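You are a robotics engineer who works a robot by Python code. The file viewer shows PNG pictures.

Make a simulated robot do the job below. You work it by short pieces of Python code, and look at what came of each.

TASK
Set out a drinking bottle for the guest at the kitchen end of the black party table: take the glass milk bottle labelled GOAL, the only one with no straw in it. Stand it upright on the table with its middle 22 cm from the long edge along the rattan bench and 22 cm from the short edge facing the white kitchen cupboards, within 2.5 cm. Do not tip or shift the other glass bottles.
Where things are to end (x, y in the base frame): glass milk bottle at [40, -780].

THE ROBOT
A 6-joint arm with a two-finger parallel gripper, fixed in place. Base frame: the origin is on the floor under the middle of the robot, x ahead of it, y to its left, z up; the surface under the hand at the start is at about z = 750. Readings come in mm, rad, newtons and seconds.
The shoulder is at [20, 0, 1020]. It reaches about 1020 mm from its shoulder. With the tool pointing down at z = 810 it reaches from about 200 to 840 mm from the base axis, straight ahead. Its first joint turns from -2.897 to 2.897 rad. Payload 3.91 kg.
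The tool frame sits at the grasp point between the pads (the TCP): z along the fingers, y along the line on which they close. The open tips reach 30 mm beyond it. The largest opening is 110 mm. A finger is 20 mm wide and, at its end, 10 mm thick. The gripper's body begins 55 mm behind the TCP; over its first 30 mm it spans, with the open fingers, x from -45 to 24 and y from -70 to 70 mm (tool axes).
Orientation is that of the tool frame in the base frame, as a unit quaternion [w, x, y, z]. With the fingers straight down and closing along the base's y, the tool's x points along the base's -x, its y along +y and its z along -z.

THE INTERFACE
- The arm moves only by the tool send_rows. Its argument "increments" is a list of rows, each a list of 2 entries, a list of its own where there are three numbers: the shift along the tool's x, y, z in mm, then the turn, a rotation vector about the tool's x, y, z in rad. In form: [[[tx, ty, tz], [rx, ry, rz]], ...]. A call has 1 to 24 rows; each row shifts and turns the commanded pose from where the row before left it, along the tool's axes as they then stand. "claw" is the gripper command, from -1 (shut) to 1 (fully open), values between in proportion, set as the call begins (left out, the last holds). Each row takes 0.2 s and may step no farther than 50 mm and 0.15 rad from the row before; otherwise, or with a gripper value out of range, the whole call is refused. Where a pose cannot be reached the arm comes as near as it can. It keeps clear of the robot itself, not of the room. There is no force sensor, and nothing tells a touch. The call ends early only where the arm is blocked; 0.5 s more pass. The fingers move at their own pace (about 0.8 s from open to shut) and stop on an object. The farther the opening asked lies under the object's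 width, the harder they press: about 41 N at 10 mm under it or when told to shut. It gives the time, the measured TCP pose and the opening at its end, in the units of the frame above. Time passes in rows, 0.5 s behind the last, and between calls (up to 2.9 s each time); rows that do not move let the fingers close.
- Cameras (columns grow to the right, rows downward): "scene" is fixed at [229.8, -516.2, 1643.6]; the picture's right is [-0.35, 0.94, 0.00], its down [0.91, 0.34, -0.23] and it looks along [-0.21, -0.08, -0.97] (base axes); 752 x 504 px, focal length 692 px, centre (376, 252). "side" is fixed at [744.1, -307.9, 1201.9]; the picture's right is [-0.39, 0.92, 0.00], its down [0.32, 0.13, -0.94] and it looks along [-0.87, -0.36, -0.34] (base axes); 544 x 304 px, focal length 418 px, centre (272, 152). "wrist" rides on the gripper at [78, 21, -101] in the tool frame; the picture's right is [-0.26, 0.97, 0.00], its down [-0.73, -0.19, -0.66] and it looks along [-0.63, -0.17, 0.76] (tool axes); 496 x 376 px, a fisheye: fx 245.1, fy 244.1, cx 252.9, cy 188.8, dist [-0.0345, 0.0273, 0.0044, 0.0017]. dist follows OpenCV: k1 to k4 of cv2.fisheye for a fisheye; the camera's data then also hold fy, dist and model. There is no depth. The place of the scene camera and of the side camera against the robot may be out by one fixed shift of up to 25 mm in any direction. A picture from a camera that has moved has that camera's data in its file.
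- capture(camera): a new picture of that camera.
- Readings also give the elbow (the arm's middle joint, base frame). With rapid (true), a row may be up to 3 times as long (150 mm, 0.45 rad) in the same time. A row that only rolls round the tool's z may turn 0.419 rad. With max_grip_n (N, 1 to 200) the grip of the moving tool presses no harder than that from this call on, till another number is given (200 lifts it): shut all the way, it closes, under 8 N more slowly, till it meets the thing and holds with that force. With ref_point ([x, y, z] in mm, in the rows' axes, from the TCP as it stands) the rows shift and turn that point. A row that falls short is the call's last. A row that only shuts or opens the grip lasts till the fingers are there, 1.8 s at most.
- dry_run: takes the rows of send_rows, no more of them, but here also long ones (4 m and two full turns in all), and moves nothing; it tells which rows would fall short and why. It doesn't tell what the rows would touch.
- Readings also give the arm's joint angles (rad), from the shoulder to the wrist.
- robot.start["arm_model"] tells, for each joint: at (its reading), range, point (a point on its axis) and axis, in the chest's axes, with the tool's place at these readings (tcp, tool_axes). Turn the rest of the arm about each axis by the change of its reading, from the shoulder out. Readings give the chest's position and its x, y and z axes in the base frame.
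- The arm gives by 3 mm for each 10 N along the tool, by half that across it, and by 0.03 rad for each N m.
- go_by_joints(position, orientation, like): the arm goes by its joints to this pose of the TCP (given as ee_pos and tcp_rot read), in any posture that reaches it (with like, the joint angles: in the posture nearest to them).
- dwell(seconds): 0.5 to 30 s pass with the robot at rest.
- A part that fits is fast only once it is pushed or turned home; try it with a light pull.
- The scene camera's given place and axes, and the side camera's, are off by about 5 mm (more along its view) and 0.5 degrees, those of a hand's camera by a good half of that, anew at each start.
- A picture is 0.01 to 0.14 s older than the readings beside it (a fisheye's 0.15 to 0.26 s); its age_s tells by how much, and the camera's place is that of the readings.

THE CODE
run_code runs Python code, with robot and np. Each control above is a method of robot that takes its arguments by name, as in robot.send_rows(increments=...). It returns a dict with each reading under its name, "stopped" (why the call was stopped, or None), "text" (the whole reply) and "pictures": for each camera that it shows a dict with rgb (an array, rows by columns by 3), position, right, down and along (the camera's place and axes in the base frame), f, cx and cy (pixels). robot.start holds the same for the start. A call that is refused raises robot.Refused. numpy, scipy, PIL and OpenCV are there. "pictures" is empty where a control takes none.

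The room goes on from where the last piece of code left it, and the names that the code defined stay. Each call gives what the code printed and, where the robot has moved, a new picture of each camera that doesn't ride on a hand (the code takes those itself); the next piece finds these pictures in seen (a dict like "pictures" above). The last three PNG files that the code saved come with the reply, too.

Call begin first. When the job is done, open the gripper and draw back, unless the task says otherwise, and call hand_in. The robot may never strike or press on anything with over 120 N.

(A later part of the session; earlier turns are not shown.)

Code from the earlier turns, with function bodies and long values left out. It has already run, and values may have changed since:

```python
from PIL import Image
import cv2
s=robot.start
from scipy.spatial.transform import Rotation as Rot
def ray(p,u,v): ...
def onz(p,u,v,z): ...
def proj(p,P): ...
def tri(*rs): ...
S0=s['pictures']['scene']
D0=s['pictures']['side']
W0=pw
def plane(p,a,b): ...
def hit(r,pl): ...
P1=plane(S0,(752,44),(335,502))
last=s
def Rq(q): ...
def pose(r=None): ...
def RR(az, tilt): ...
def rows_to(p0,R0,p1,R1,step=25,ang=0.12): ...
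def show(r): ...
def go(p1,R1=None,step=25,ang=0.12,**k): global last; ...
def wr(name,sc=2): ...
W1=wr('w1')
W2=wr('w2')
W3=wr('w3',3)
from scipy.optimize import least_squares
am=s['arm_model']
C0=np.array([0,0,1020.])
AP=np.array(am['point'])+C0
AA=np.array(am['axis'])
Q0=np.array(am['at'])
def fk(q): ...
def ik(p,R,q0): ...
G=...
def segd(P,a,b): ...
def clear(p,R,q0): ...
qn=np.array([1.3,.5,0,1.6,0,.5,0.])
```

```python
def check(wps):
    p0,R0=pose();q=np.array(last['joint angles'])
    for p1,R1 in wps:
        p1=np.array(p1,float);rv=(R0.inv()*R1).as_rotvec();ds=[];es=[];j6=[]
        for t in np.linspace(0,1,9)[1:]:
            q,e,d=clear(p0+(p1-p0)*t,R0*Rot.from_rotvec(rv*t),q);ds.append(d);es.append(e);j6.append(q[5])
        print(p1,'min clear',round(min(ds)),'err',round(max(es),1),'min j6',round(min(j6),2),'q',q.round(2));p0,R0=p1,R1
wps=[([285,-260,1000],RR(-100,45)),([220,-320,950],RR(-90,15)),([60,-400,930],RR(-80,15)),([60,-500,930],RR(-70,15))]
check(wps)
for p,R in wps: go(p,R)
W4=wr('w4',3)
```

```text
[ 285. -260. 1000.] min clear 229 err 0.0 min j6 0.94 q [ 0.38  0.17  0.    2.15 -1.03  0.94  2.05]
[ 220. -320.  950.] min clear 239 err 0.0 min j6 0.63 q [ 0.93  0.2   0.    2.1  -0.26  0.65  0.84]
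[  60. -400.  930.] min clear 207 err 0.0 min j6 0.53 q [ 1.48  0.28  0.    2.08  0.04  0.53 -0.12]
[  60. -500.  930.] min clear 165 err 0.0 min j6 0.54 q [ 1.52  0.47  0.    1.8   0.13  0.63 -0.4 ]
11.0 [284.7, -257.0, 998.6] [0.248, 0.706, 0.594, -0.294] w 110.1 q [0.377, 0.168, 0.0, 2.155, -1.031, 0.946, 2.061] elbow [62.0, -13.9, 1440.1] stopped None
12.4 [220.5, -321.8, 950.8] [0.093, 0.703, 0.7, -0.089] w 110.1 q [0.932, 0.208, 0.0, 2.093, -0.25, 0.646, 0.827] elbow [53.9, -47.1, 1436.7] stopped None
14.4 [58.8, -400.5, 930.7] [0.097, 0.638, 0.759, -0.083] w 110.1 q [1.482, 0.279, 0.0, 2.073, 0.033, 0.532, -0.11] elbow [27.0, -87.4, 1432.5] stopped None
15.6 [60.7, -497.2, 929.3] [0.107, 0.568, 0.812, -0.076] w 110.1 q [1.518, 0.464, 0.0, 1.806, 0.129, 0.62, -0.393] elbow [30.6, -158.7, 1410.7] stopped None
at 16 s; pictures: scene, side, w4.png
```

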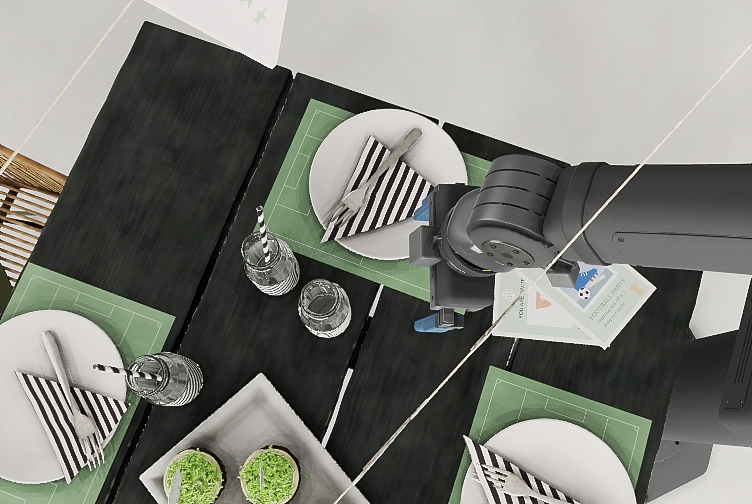

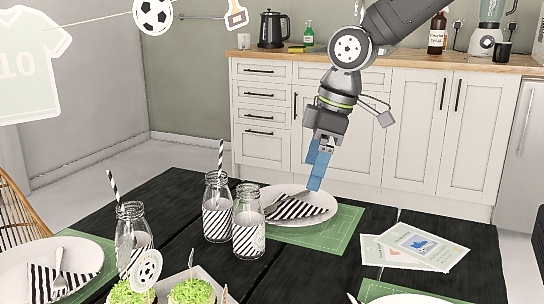

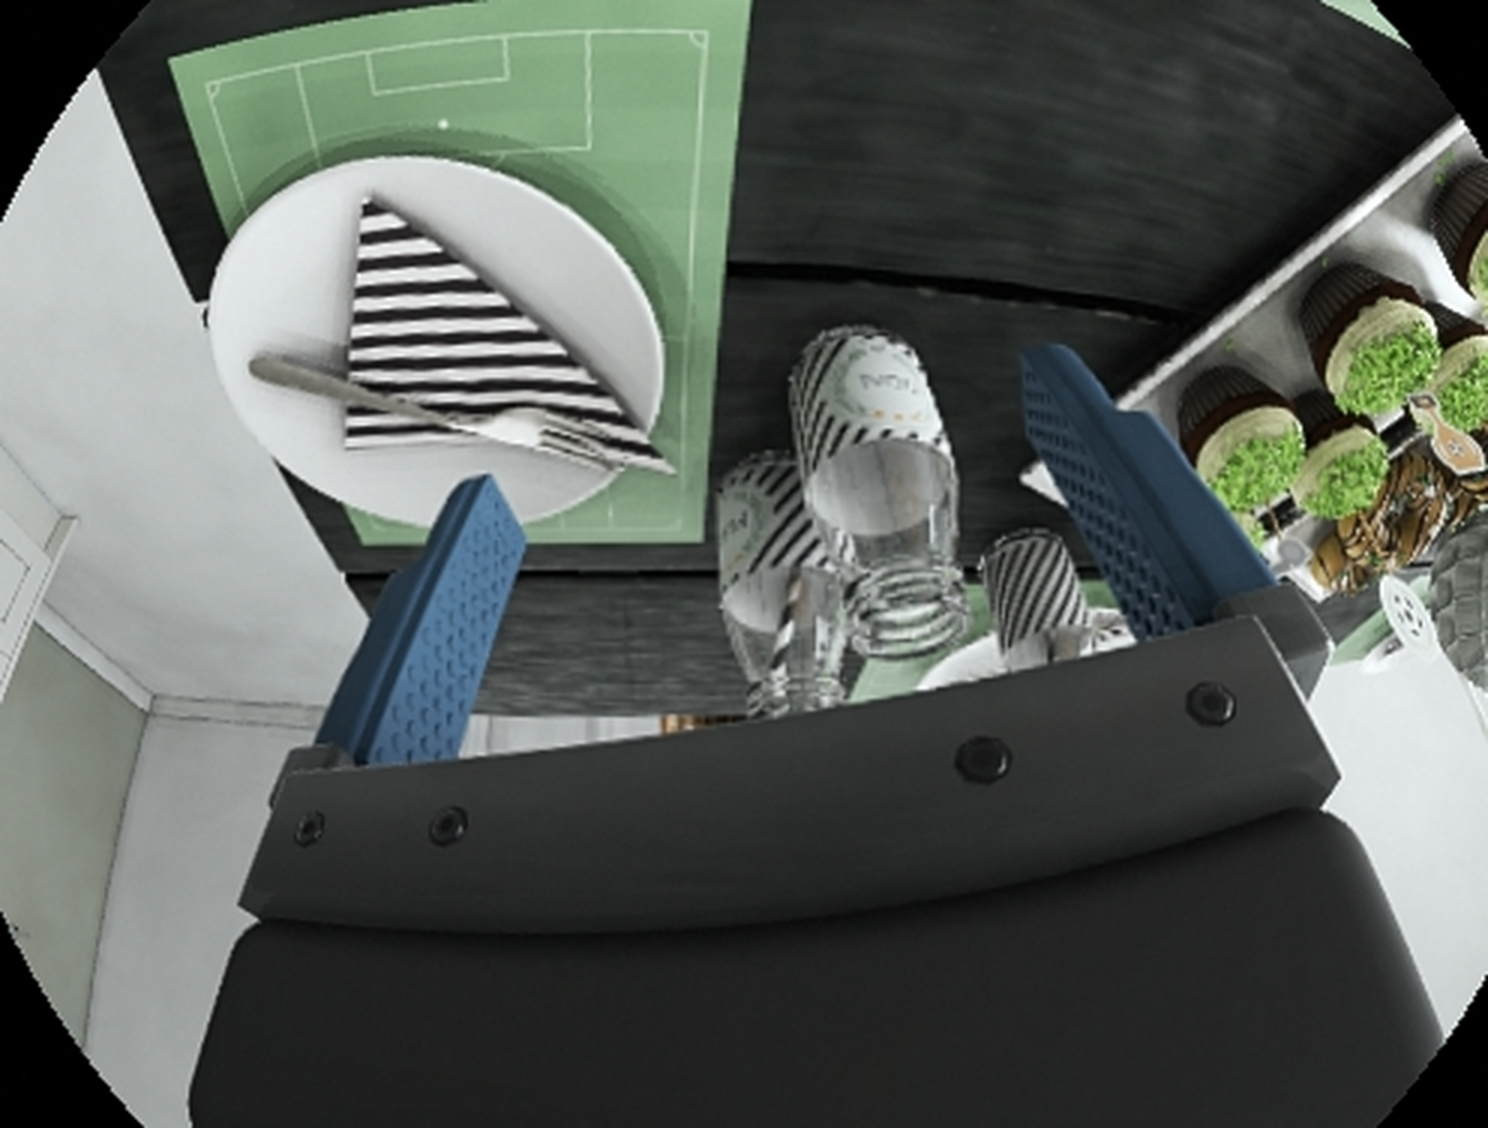

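```python
def go(p1,R1=None,step=25,ang=0.12,settle=2,**k):
    global last
    p0,R0=pose();R1=R0 if R1 is None else R1
    rows=rows_to(p0,R0,p1,R1,step,ang)+[[[0,0,0],[0,0,0]]]*settle
    for i in range(0,len(rows),24):
        last=robot.send_rows(increments=rows[i:i+24],**k)
        if last['stopped']: show(last);raise RuntimeError(last['text'])
    show(last)
last=robot.dwell(seconds=0.5);show(last)
wps=[([10,-590,960],RR(-10,10)),([-30,-760,970],RR(0,0))]
check(wps)
go(*wps[0]);W5=wr('w5',3)
go(*wps[1]);W6=wr('w6',3)
```

```text
16.1 [60.9, -496.9, 929.5] [0.107, 0.568, 0.812, -0.076] w 110.1 q [1.518, 0.464, 0.0, 1.808, 0.129, 0.618, -0.391] elbow [30.6, -158.7, 1410.7] stopped None
[  10. -590.  960.] min clear 136 err 0.0 min j6 0.67 q [ 1.65  0.68  0.    1.35  0.19  1.1  -1.56]
[ -30. -760.  970.] min clear 129 err 0.0 min j6 1.14 q [ 1.64  1.12  0.    0.52  0.    1.51 -1.64]
18.5 [10.8, -591.2, 960.0] [0.088, 0.088, 0.992, -0.005] w 110.1 q [1.648, 0.684, 0.0, 1.34, 0.195, 1.112, -1.559] elbow [0.2, -240.7, 1365.5] stopped None
20.4 [-29.3, -760.6, 970.7] [-0.001, -0.001, 1.0, -0.002] w 110.1 q [1.635, 1.115, 0.0, 0.52, -0.002, 1.501, -1.637] elbow [-0.9, -363.1, 1232.0] stopped None
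at 20 s; pictures: scene, side, w5.png, w6.png
```

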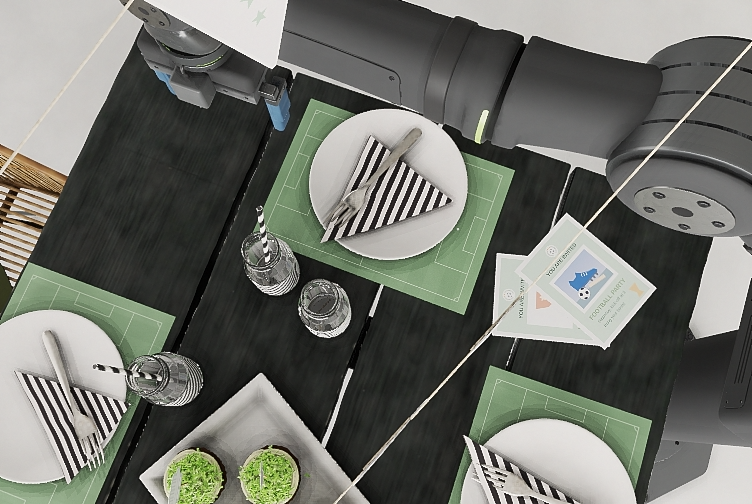

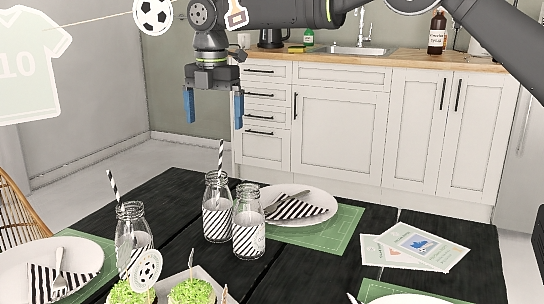

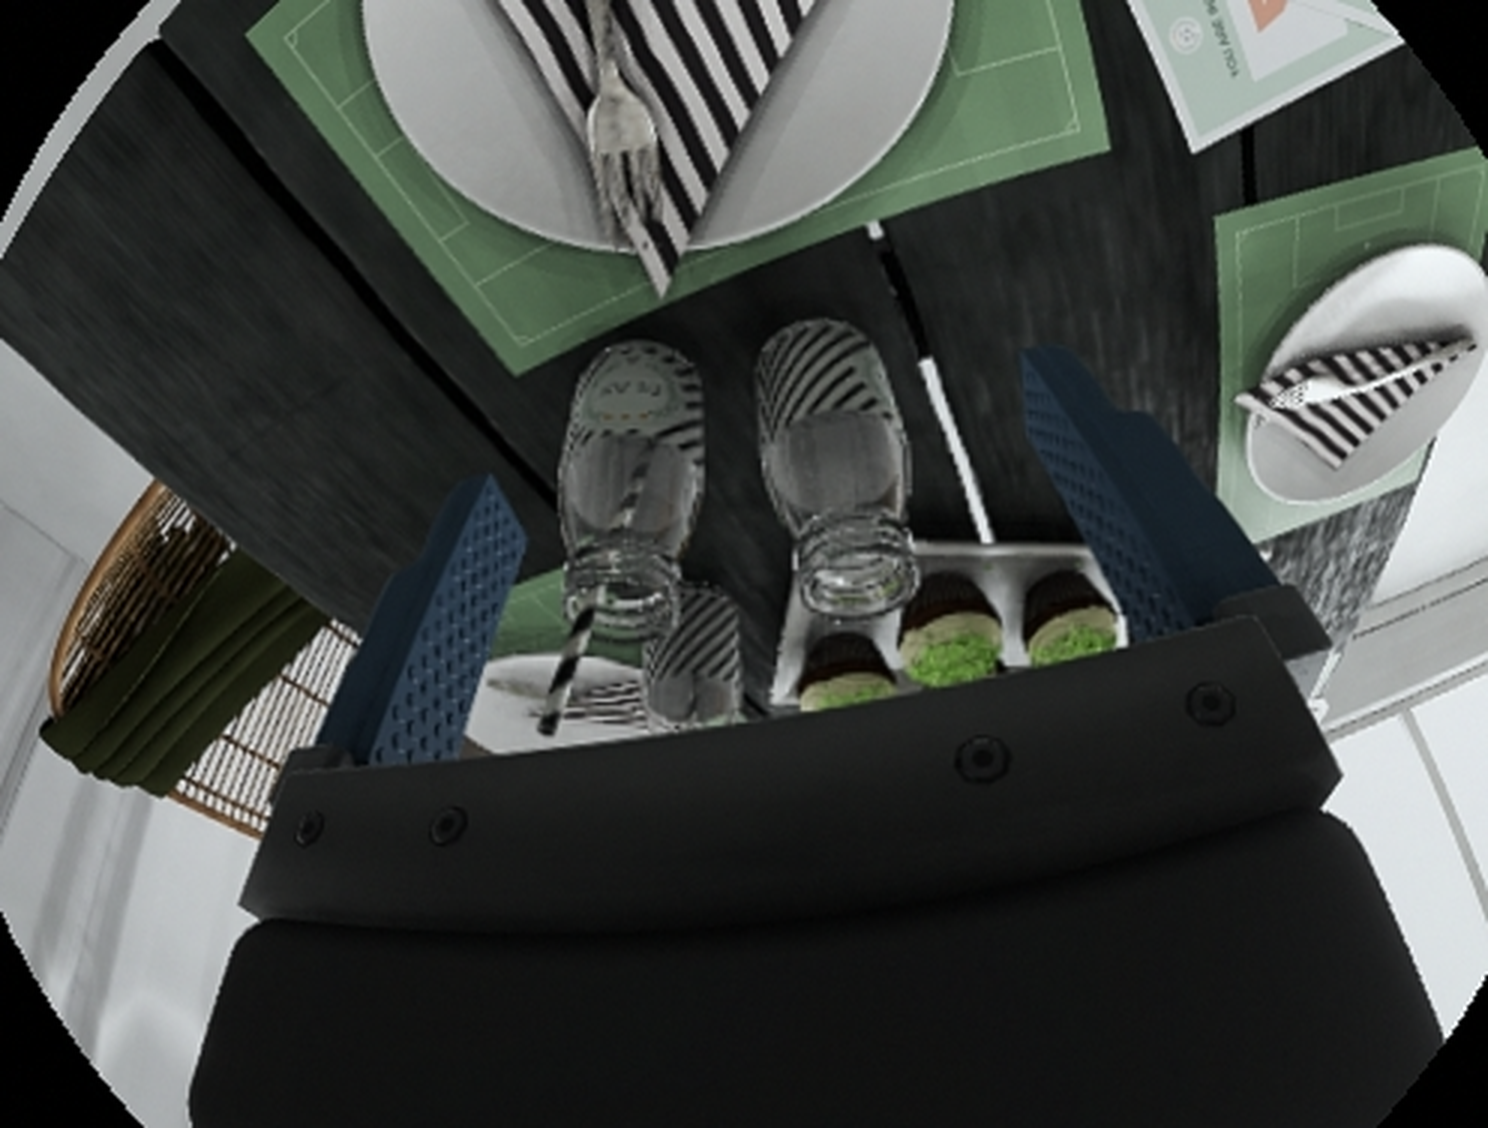

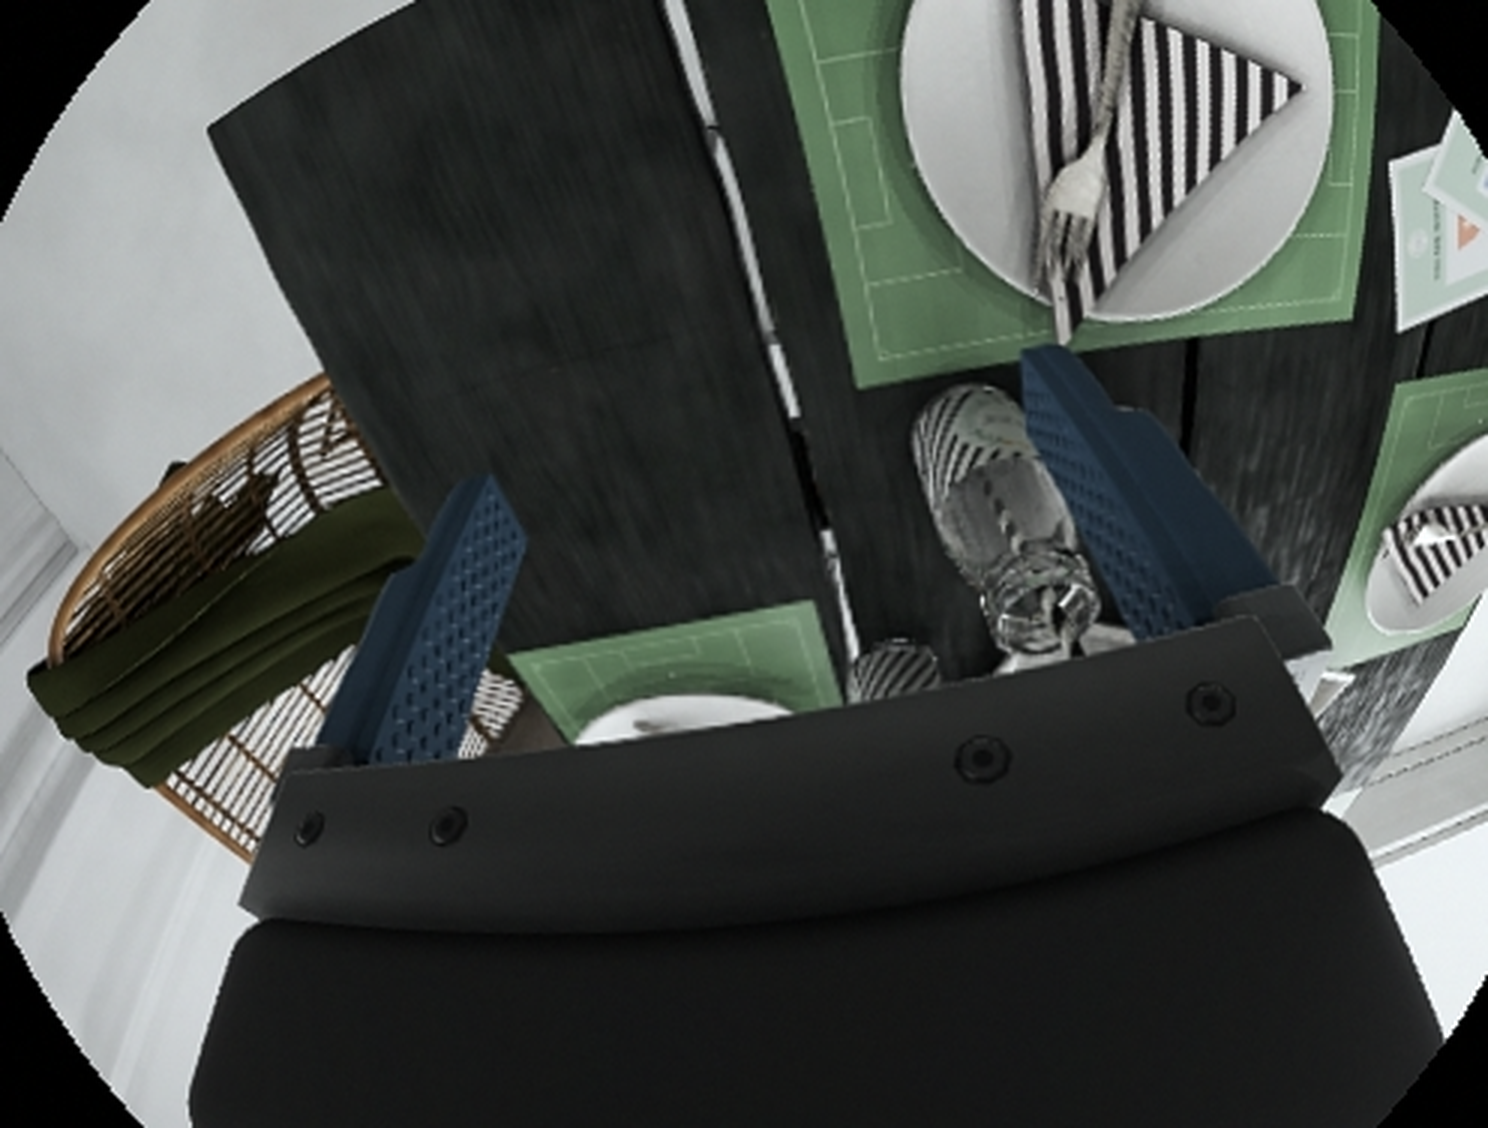

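```python
cams=dict(S=(S0,2),D=(D0,3),W0=(W0,2),W1=(W1,2),W2=(W2,2),W4=(W4,3),W5=(W5,3),W6=(W6,3))
obs={
'matNE':dict(S=(926,629),D=(1026,767),W1=(400,438),W2=(290,123),W5=(1111,149),W6=(1353,319)),
'matNW':dict(S=(1029,342),D=(1096,624),W2=(162,211),W4=(168,59)),
'matSE':dict(W4=(703,542),W5=(516,377),W6=(858,390),W0=(137,97)),
'matSW':dict(S=(622,197),W4=(362,546),W5=(246,35)),
'mat2':dict(S=(980,732),D=(1094,834),W0=(516,3),W1=(413,392),W2=(291,74),W5=(1215,216),W6=(1396,383)),
'mat3a':dict(S=(351,633),W0=(164,237),W6=(813,600)),
'mat3b':dict(S=(58,525),D=(203,685),W0=(69,293),W6=(508,655),W2=(532,181)),
'corner':dict(S=(290,42),D=(520,502),W6=(208,130),W2=(390,271)),
'napk':dict(S=(643,485),W4=(676,473),W5=(663,298),W0=(185,45)),
'napk2':dict(S=(905,401),W4=(370,190),W6=(1305,88),D=(985,632)),
'mouth':dict(S=(634,593),D=(744,560),W0=(186,141),W4=(907,628),W5=(859,584)),
'mouth2':dict(S=(519,500),D=(649,521),W0=(94,157),W5=(620,610),W6=(1047,618)),
'straw':dict(S=(519,414),D=(665,420),W5=(546,730),W2=(447,334)),
'tray':dict(S=(522,746),D=(593,796),W0=(260,224),W2=(528,156)),
}
def adj(p,x,wrist):
    p=dict(p);M=np.stack([p['right'],p['down'],p['along']],1)
    p['position']=p['position']+(M@x[:3] if wrist else x[:3])
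    M=M@Rot.from_rotvec(x[3:]).as_matrix();p['right'],p['down'],p['along']=M.T;return p
names=list(obs)
X0=np.array([tri(*[ray(cams[c][0],u/cams[c][1],v/cams[c][1]) for c,(u,v) in obs[n].items()])[0] for n in names])
def getc(x): return {c:adj(p,x[0:6] if c=='S' else x[6:12] if c=='D' else x[12:18],c[0]=='W') for c,(p,_) in cams.items()}
def res(x):
    cc=getc(x);X=x[18:].reshape(-1,3);r=[]
    for n,P in zip(names,X):
        for c,uv in obs[n].items(): r+=list((proj(cc[c],P)[0]-np.array(uv)/cams[c][1])/0.7)
    r+=list(x[0:3]/15)+list(x[6:9]/15)+list((x[0:3]-x[6:9])/7)+list(x[3:6]/.007)+list(x[9:12]/.007)+list(x[12:15]/2.5)+list(x[15:18]/.005)
    return np.array(r)
sol=least_squares(res,np.r_[np.zeros(18),X0.ravel()],loss='soft_l1',x_scale='jac');xs=sol.x
print(xs[:18].reshape(3,6).round(4),np.sqrt(np.mean(res(xs)**2)))
for n,P in zip(names,xs[18:].reshape(-1,3)): print(n,P.round(1))
cc=getc(xs)
cS=lambda p:adj(p,xs[0:6],False);cD=lambda p:adj(p,xs[6:12],False);cW=lambda p:adj(p,xs[12:18],True)
zt=xs[18:].reshape(-1,3)[:7,2].mean();print('zt',zt)
for nm,(u,v) in dict(gapL=(764,335),gapR=(773,333),gapL2=(790,415),gapR2=(799,413),edge1=(328,372),edge2=(420,530),short=(415,2)).items(): print(nm,onz(cc['W6'],u/3,v/3,zt).round(1))
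```

```text
[[-1.10431e+01  1.65432e+01 -6.59760e+00 -1.30000e-03 -4.00000e-04
   7.60000e-03]
 [-7.98010e+00  1.69477e+01 -4.51880e+00  1.00000e-02 -8.90000e-03
  -2.50000e-03]
 [-4.97830e+00 -2.41450e+00  2.03250e+00 -3.80000e-03  1.01000e-02
  -1.70000e-03]] 3.125012140508555
matNE [  63.4 -438.6  749.8]
matNW [-146.2 -437.7  751.5]
matSE [  60.8 -735.6  754.1]
matSW [-145.5 -731.3  758.3]
mat2 [ 113.4 -386.1  748.6]
mat3a [ 194.7 -785.5  753.4]
mat3b [ 195.8 -994.9  751.4]
corner [-176.7 -998.   754. ]
napk [  44.9 -641.2  784.3]
napk2 [ -68.8 -502.9  771. ]
mouth [ 123.6 -604.   887.1]
mouth2 [  97.1 -684.2  887.5]
straw [  65.6 -686.9  947.9]
tray [ 223.1 -652.6  772.2]
zt 752.4359987759893
gapL [  23.1 -773.6  752.4]
gapR [  23.2 -769.3  752.4]
gapL2 [  68.5 -771.7  752.4]
gapR2 [  68.4 -767.1  752.4]
edge1 [ -29.2 -999.1  752.4]
edge2 [  83.2 -999.5  752.4]
short [-178.3 -872.7  752.4]
at 20 s; pictures: none, as the robot has not moved
```

```python
def resid():
    for n,P in zip(names,xs[18:].reshape(-1,3)):
        print(n,P.round(1),{c:tuple((proj(cc[c],P)[0]-np.array(uv)/cams[c][1]).round(1).tolist()) for c,uv in obs[n].items()})
resid()
```

```text
matNE [  63.4 -438.6  749.8] {'S': (0.8, 0.3), 'D': (0.0, 0.1), 'W1': (1.4, 0.9), 'W2': (-0.5, 0.2), 'W5': (-0.0, 0.3), 'W6': (-0.8, -0.6)}
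matNW [-146.2 -437.7  751.5] {'S': (-0.2, -1.0), 'D': (-0.0, -0.1), 'W2': (0.9, 0.5), 'W4': (0.2, -5.5)}
matSE [  60.8 -735.6  754.1] {'W4': (-1.2, -0.5), 'W5': (-0.3, 1.3), 'W6': (0.4, -0.5), 'W0': (0.3, 3.3)}
matSW [-145.5 -731.3  758.3] {'S': (0.4, 0.3), 'W4': (-1.0, -1.2), 'W5': (-0.5, 2.3)}
mat2 [ 113.4 -386.1  748.6] {'S': (0.3, -0.1), 'D': (-0.3, 0.2), 'W0': (1.9, -0.9), 'W1': (1.5, 0.8), 'W2': (0.2, 0.0), 'W5': (0.1, 0.2), 'W6': (-0.6, -0.4)}
mat3a [ 194.7 -785.5  753.4] {'S': (-0.4, -0.0), 'W0': (0.0, -0.5), 'W6': (0.4, 0.0)}
mat3b [ 195.8 -994.9  751.4] {'S': (0.1, -0.2), 'D': (-0.2, 0.1), 'W0': (-0.0, 0.1), 'W6': (0.3, -0.8), 'W2': (16.3, 17.8)}
corner [-176.7 -998.   754. ] {'S': (0.2, 0.0), 'D': (-0.7, -0.2), 'W6': (-0.0, -0.3), 'W2': (0.7, 0.0)}
napk [  44.9 -641.2  784.3] {'S': (-1.1, -0.2), 'W4': (-0.6, -1.0), 'W5': (0.5, 2.4), 'W0': (-0.0, -0.6)}
napk2 [ -68.8 -502.9  771. ] {'S': (-1.0, 0.6), 'W4': (-1.0, -0.4), 'W6': (-0.5, 0.3), 'D': (0.7, -1.2)}
mouth [ 123.6 -604.   887.1] {'S': (1.3, -0.1), 'D': (-0.4, 0.2), 'W0': (-0.0, -0.5), 'W4': (0.4, -0.4), 'W5': (-1.1, 1.8)}
mouth2 [  97.1 -684.2  887.5] {'S': (0.4, -0.4), 'D': (0.1, 1.0), 'W0': (-0.4, 0.4), 'W5': (0.6, 1.6), 'W6': (-0.4, -0.9)}
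straw [  65.6 -686.9  947.9] {'S': (-0.1, 0.5), 'D': (0.4, -0.0), 'W5': (-0.4, 0.1), 'W2': (-0.5, -0.1)}
tray [ 223.1 -652.6  772.2] {'S': (-1.1, 0.1), 'D': (0.3, -0.4), 'W0': (1.2, -0.7), 'W2': (0.1, 0.0)}
at 20 s; pictures: none, as the robot has not moved
```

```python
obs['mat3a']['W2']=obs['mat3b'].pop('W2')
sol=least_squares(res,xs,loss='soft_l1',x_scale='jac');xs=sol.x;cc=getc(xs)
print(xs[:18].reshape(3,6).round(4),np.sqrt(np.mean(res(xs)**2)));resid()
p0,R0=pose()
tp=np.array([[10,-55,30],[-10,-55,30],[10,55,30],[-10,55,30.]])
print(proj(W6,R0.apply(tp)+p0)*3,proj(cc['W6'],R0.apply(tp)+p0)*3)
def overlay(p,rings,box=None,sc=4,gain=1.):
    im=np.clip((np.array(Image.fromarray(p['rgb']).resize((p['rgb'].shape[1]*sc,p['rgb'].shape[0]*sc),Image.LANCZOS))/255.)**(1/gain)*255,0,255).astype(np.uint8).copy()
    a=np.linspace(0,2*np.pi,36,endpoint=False);allp=[]
    for (x,y,z,r) in rings:
        uv=proj(p,np.stack([x+r*np.cos(a),y+r*np.sin(a),z+0*a],1))*sc;allp.append(uv)
        for u,v in uv: cv2.circle(im,(int(round(u)),int(round(v))),1,(255,0,0),-1)
    c=np.concatenate(allp).mean(0).astype(int);h=box or 250
    return np.array(Image.fromarray(im).crop((c[0]-h,c[1]-h,c[0]+h,c[1]+h)))
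gm=xs[18:].reshape(-1,3)[names.index('mouth')]
bot=lambda x,y,dz=0:[(x,y,887+dz,20),(x,y,815+dz,29.5),(x,y,755+dz,28)]
ims=[overlay(cc[c],bot(*gm[:2]),sc=k,gain=1.3) for c,k in (('W4',4),('W5',4),('W0',5),('S',6),('D',6),('W2',6))]
Image.fromarray(np.vstack([np.hstack(ims[:3]),np.hstack(ims[3:])])).save('a.png')
```

```text
[[-1.09866e+01  1.74167e+01 -6.82650e+00 -1.00000e-03 -1.20000e-03
   7.50000e-03]
 [-8.33740e+00  1.73551e+01 -4.63270e+00  1.01000e-02 -9.30000e-03
  -1.50000e-03]
 [-4.41700e+00 -2.12300e+00  2.20960e+00 -3.30000e-03  9.20000e-03
  -2.30000e-03]] 1.2569785150250836
matNE [  63.6 -438.6  750. ] {'S': (0.7, 0.2), 'D': (0.1, 0.1), 'W1': (1.3, 0.9), 'W2': (-0.5, 0.2), 'W5': (-0.1, 0.3), 'W6': (-0.7, -0.6)}
matNW [-146.1 -437.7  751.6] {'S': (-0.2, -1.0), 'D': (-0.0, -0.1), 'W2': (1.0, 0.4), 'W4': (0.2, -5.5)}
matSE [  60.9 -735.4  754.3] {'W4': (-1.2, -0.4), 'W5': (-0.4, 1.3), 'W6': (0.4, -0.4), 'W0': (0.3, 3.3)}
matSW [-145.2 -731.2  758.5] {'S': (0.4, 0.3), 'W4': (-1.0, -1.3), 'W5': (-0.5, 2.4)}
mat2 [ 113.5 -386.2  748.7] {'S': (0.2, -0.1), 'D': (-0.2, 0.2), 'W0': (1.8, -0.9), 'W1': (1.5, 0.8), 'W2': (0.2, -0.0), 'W5': (0.1, 0.2), 'W6': (-0.5, -0.3)}
mat3a [ 194.8 -785.6  752.6] {'S': (-0.3, 0.0), 'W0': (0.3, -0.7), 'W6': (0.2, -0.2), 'W2': (0.5, 0.7)}
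mat3b [ 196.1 -994.2  752.7] {'S': (0.0, -0.2), 'D': (-0.3, -0.1), 'W0': (-0.0, 0.3), 'W6': (0.4, -0.3)}
corner [-176.5 -997.8  754.3] {'S': (0.3, 0.0), 'D': (-0.7, -0.1), 'W6': (-0.0, -0.2), 'W2': (0.8, 0.1)}
napk [  45.1 -641.   784.7] {'S': (-1.1, -0.2), 'W4': (-0.7, -1.0), 'W5': (0.5, 2.5), 'W0': (-0.0, -0.6)}
napk2 [ -68.6 -503.   771.2] {'S': (-1.1, 0.6), 'W4': (-1.1, -0.4), 'W6': (-0.5, 0.3), 'D': (0.7, -1.2)}
mouth [ 123.8 -603.7  887.4] {'S': (1.3, -0.1), 'D': (-0.4, 0.2), 'W0': (-0.0, -0.5), 'W4': (0.4, -0.4), 'W5': (-1.0, 1.9)}
mouth2 [  97.3 -683.9  887.6] {'S': (0.4, -0.4), 'D': (0.1, 1.1), 'W0': (-0.3, 0.4), 'W5': (0.5, 1.6), 'W6': (-0.4, -0.8)}
straw [  65.8 -686.6  948.1] {'S': (-0.0, 0.6), 'D': (0.4, 0.0), 'W5': (-0.4, 0.1), 'W2': (-0.5, -0.0)}
tray [ 223.2 -652.4  772.5] {'S': (-1.1, 0.1), 'D': (0.3, -0.3), 'W0': (1.3, -0.8), 'W2': (0.1, 0.1)}
[[ 504.11585163  463.78738909]
 [ 540.32199196  530.88735578]
 [1002.99326173  348.05893669]
 [1010.27633005  429.83650182]] [[ 512.4729763   468.36613937]
 [ 548.61509373  536.49448066]
 [1021.47490356  355.07836301]
 [1026.53697819  437.08295051]]
at 20 s; pictures: a.png
```

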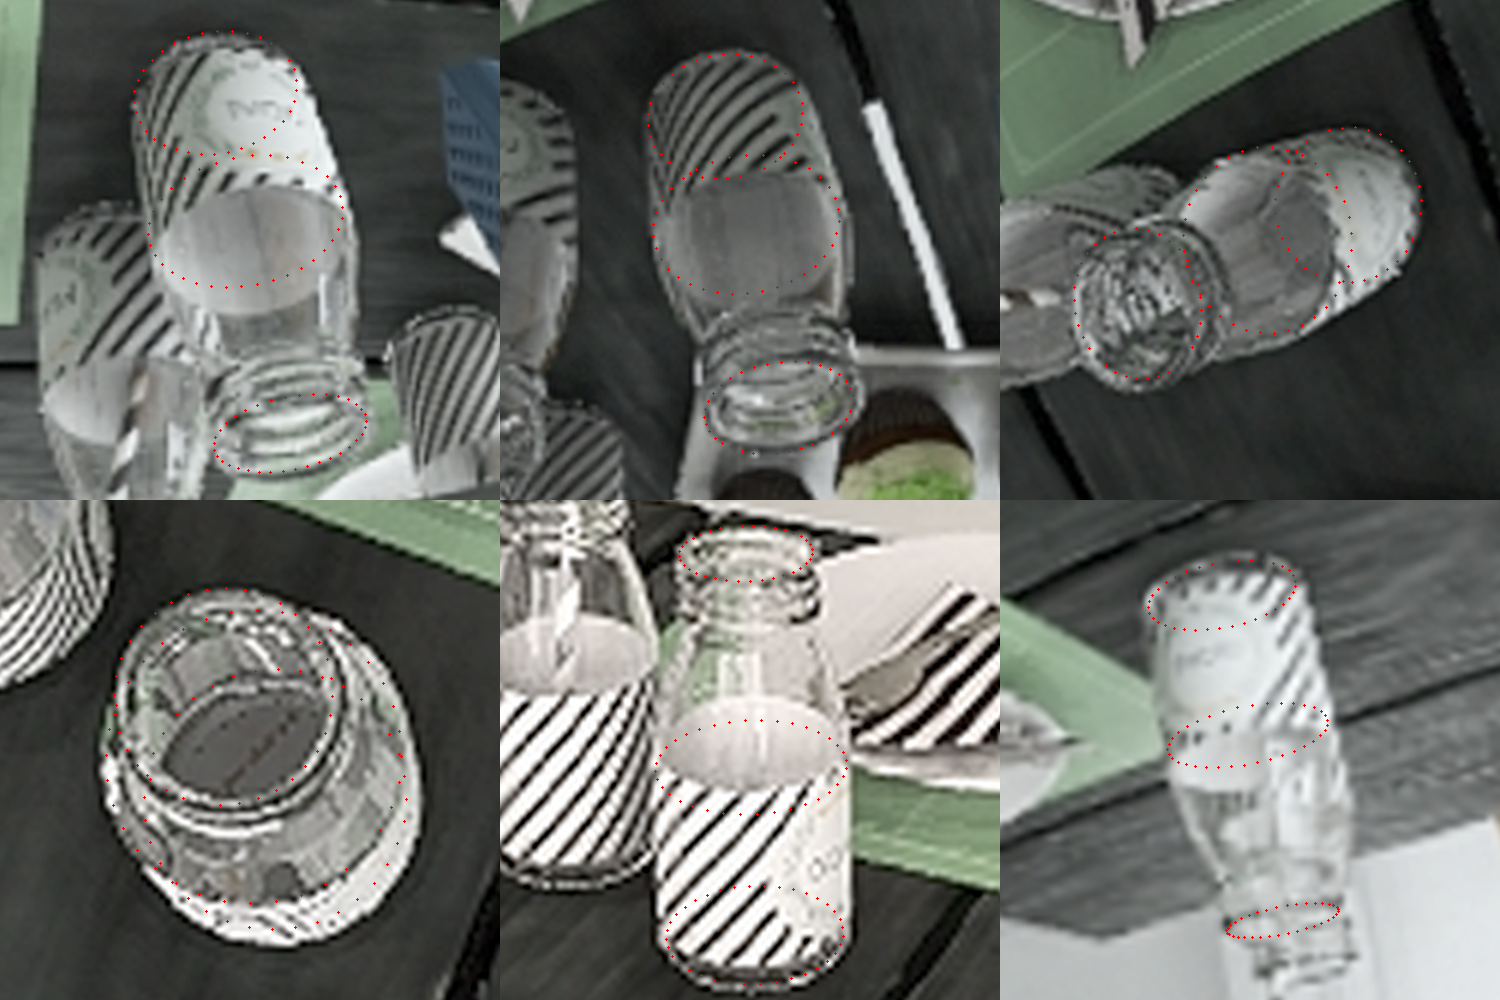

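```python
Rg=RR(-90,15);zg=Rg.apply([0,0,1])
pg=np.array([124,-603,872.])-15*zg;print(pg)
wps=[([0,-600,960],RR(-30,10)),([50,-560,935],RR(-90,15)),(pg-40*zg,Rg),(pg,Rg),(pg+[0,0,55],Rg)]
check(wps)
for w_ in wps[:3]: go(*w_)
W7=wr('w7',3)
p0,R0=pose()
Image.fromarray(np.hstack([overlay(W7,bot(124,-603),sc=4,box=350),overlay(cW(W7),bot(124,-603),sc=4,box=350)])).save('a.png')
```

```text
[ 124.         -599.11771432  886.48888739]
[   0. -600.  960.] min clear 129 err 0.0 min j6 1.04 q [ 1.66  0.68  0.    1.36  0.18  1.04 -1.22]
[  50. -560.  935.] min clear 139 err 0.0 min j6 0.69 q [ 1.51  0.57  0.    1.63 -0.02  0.69  0.08]
[ 124.         -588.76495252  925.12592045] min clear 103 err 0.0 min j6 0.69 q [ 1.38  0.65  0.    1.51 -0.07  0.72  0.24]
[ 124.         -599.11771432  886.48888739] min clear 105 err 0.0 min j6 0.66 q [ 1.38  0.73  0.    1.5  -0.08  0.66  0.24]
[ 124.         -599.11771432  941.48888739] min clear 93 err 0.0 min j6 0.67 q [ 1.38  0.65  0.    1.47 -0.07  0.77  0.23]
22.3 [-1.8, -600.4, 962.4] [0.085, 0.258, 0.962, -0.025] w 110.1 q [1.66, 0.672, 0.0, 1.356, 0.183, 1.044, -1.223] elbow [-1.1, -233.2, 1367.0] stopped None
24.7 [50.5, -558.5, 933.0] [0.09, 0.701, 0.701, -0.092] w 110.1 q [1.51, 0.572, 0.0, 1.625, -0.03, 0.688, 0.082] elbow [33.5, -200.6, 1388.4] stopped None
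26.0 [124.8, -588.3, 925.4] [0.093, 0.702, 0.7, -0.093] w 110.1 q [1.377, 0.651, 0.0, 1.515, -0.077, 0.721, 0.246] elbow [62.5, -224.4, 1372.3] stopped None
at 26 s; pictures: scene, side, w7.png, a.png
```

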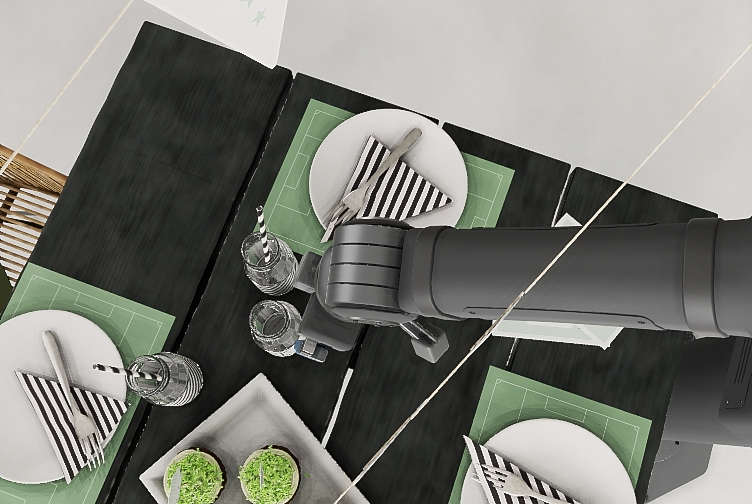

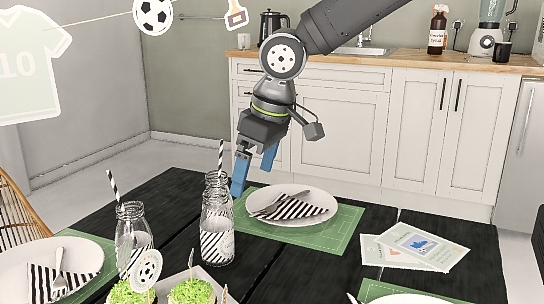

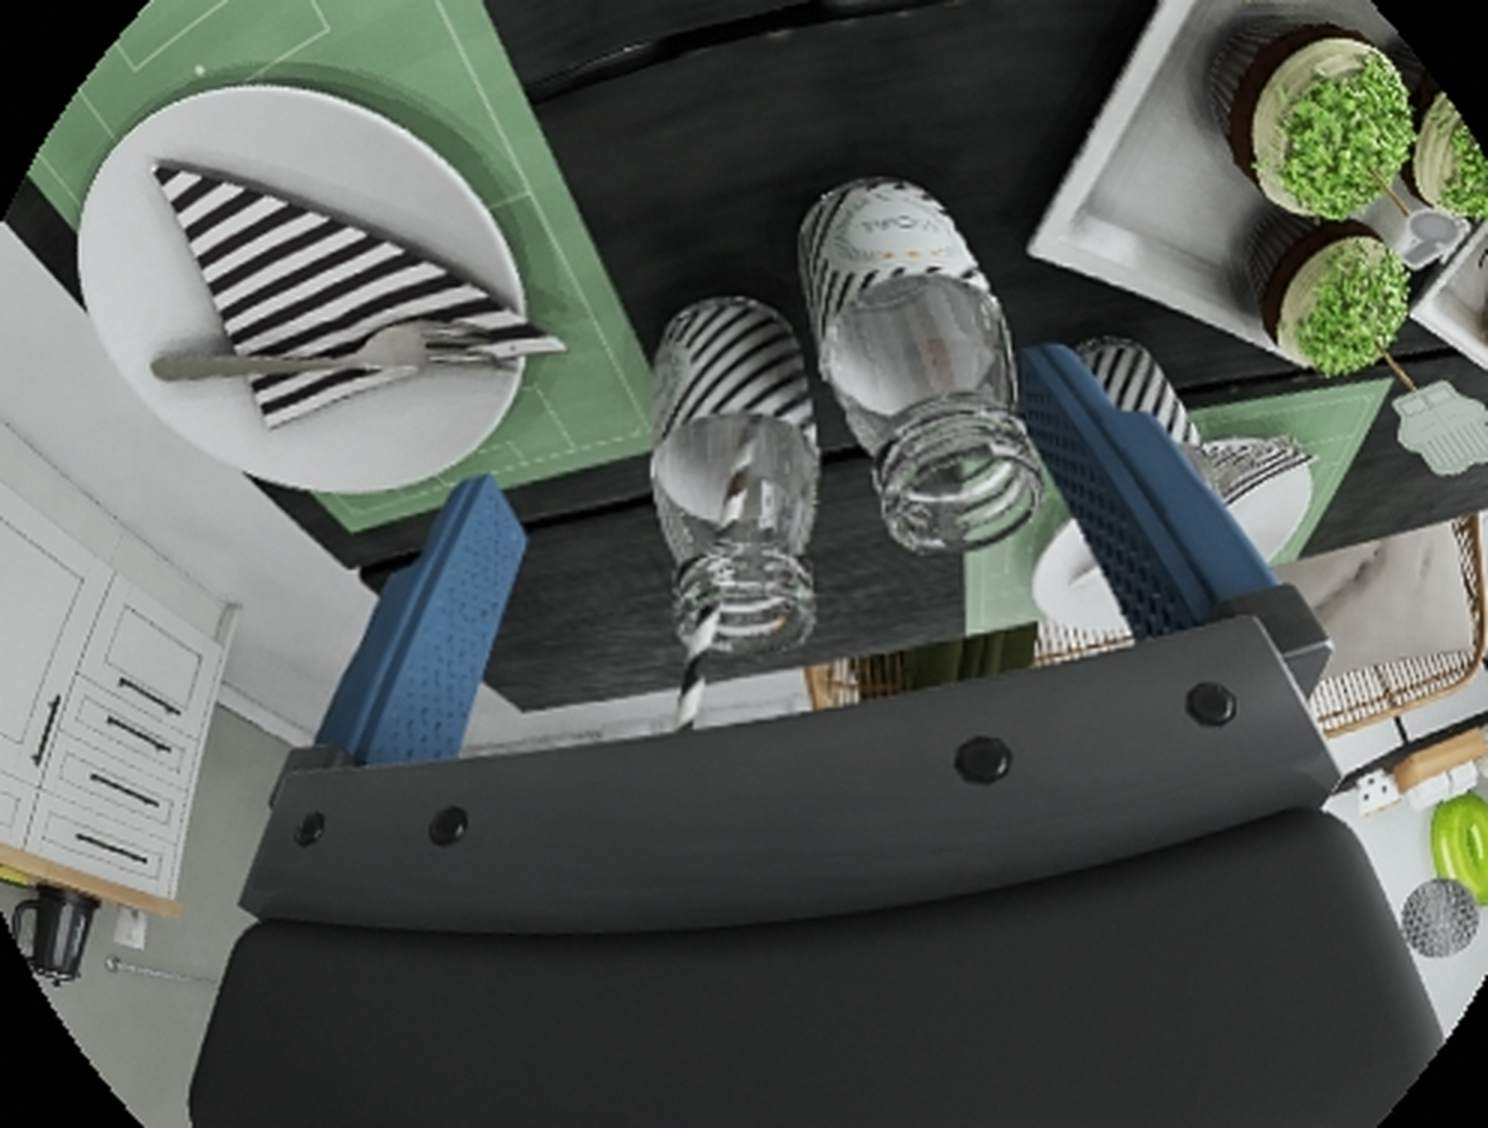

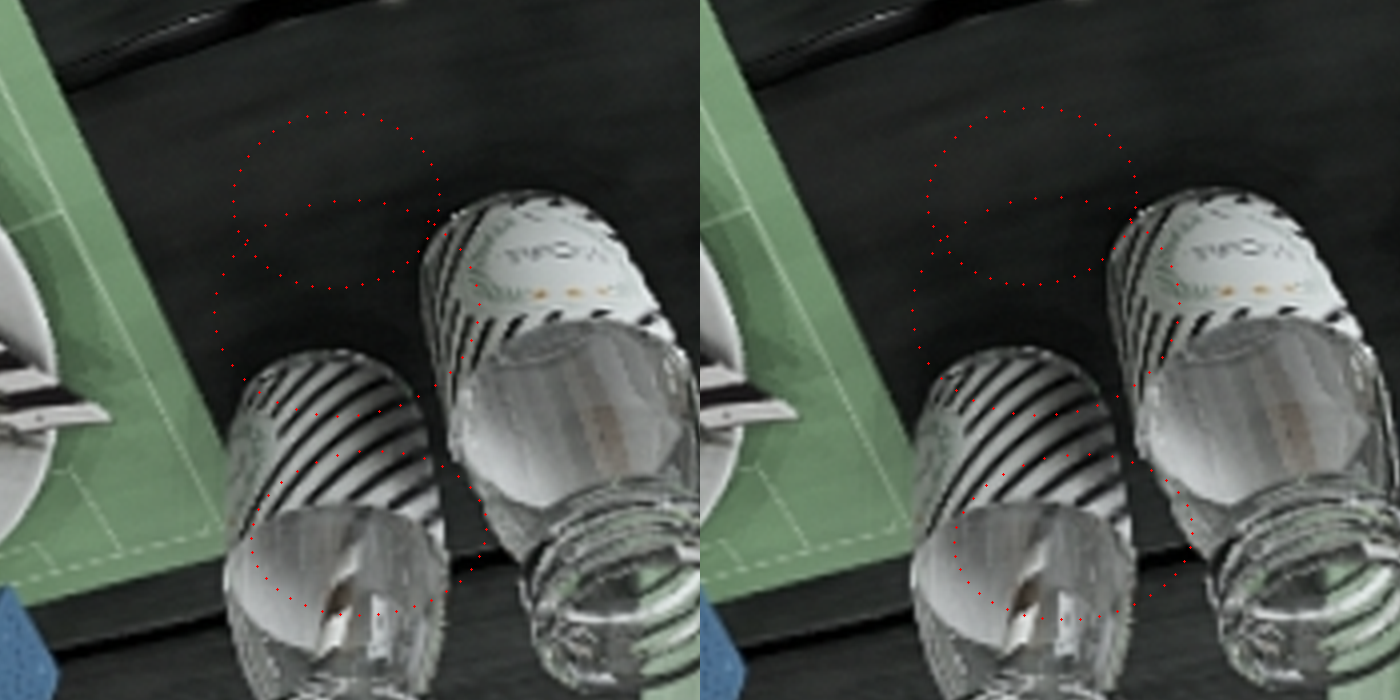

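```python
last=robot.dwell(seconds=2);show(last)
S1=robot.capture(camera='scene')['pictures']['scene'];D1=robot.capture(camera='side')['pictures']['side'];W8=wr('w8',2)
def crop(p,b,sc): 
    im=Image.fromarray(p['rgb']).crop(b);return np.array(im.resize((im.width*sc,im.height*sc),Image.LANCZOS))
Image.fromarray(np.hstack([crop(S0,(200,190,360,380),5),crop(S1,(200,190,360,380),5)])).save('a.png')
Image.fromarray(np.hstack([crop(D0,(170,125,290,285),6),crop(D1,(170,125,290,285),6)])).save('b.png')
print('mouth',tri(ray(cW(W7),961/3,505/3),ray(cS(S1),270,320),ray(cD(D1),217,191)))
print('mouth2',onz(cW(W7),745/3,622/3,887.5))
```

```text
28.0 [124.5, -588.4, 925.2] [0.093, 0.702, 0.7, -0.093] w 110.1 q [1.379, 0.651, 0.0, 1.515, -0.075, 0.719, 0.244] elbow [62.5, -224.4, 1372.3] stopped None
mouth (array([ 165.7, -642.3,  887.8]), [2.5, 1.2, 2.0])
mouth2 [  97.98431214 -676.20786259  887.5       ]
at 28 s; pictures: scene, side, w8.png, a.png, b.png
```

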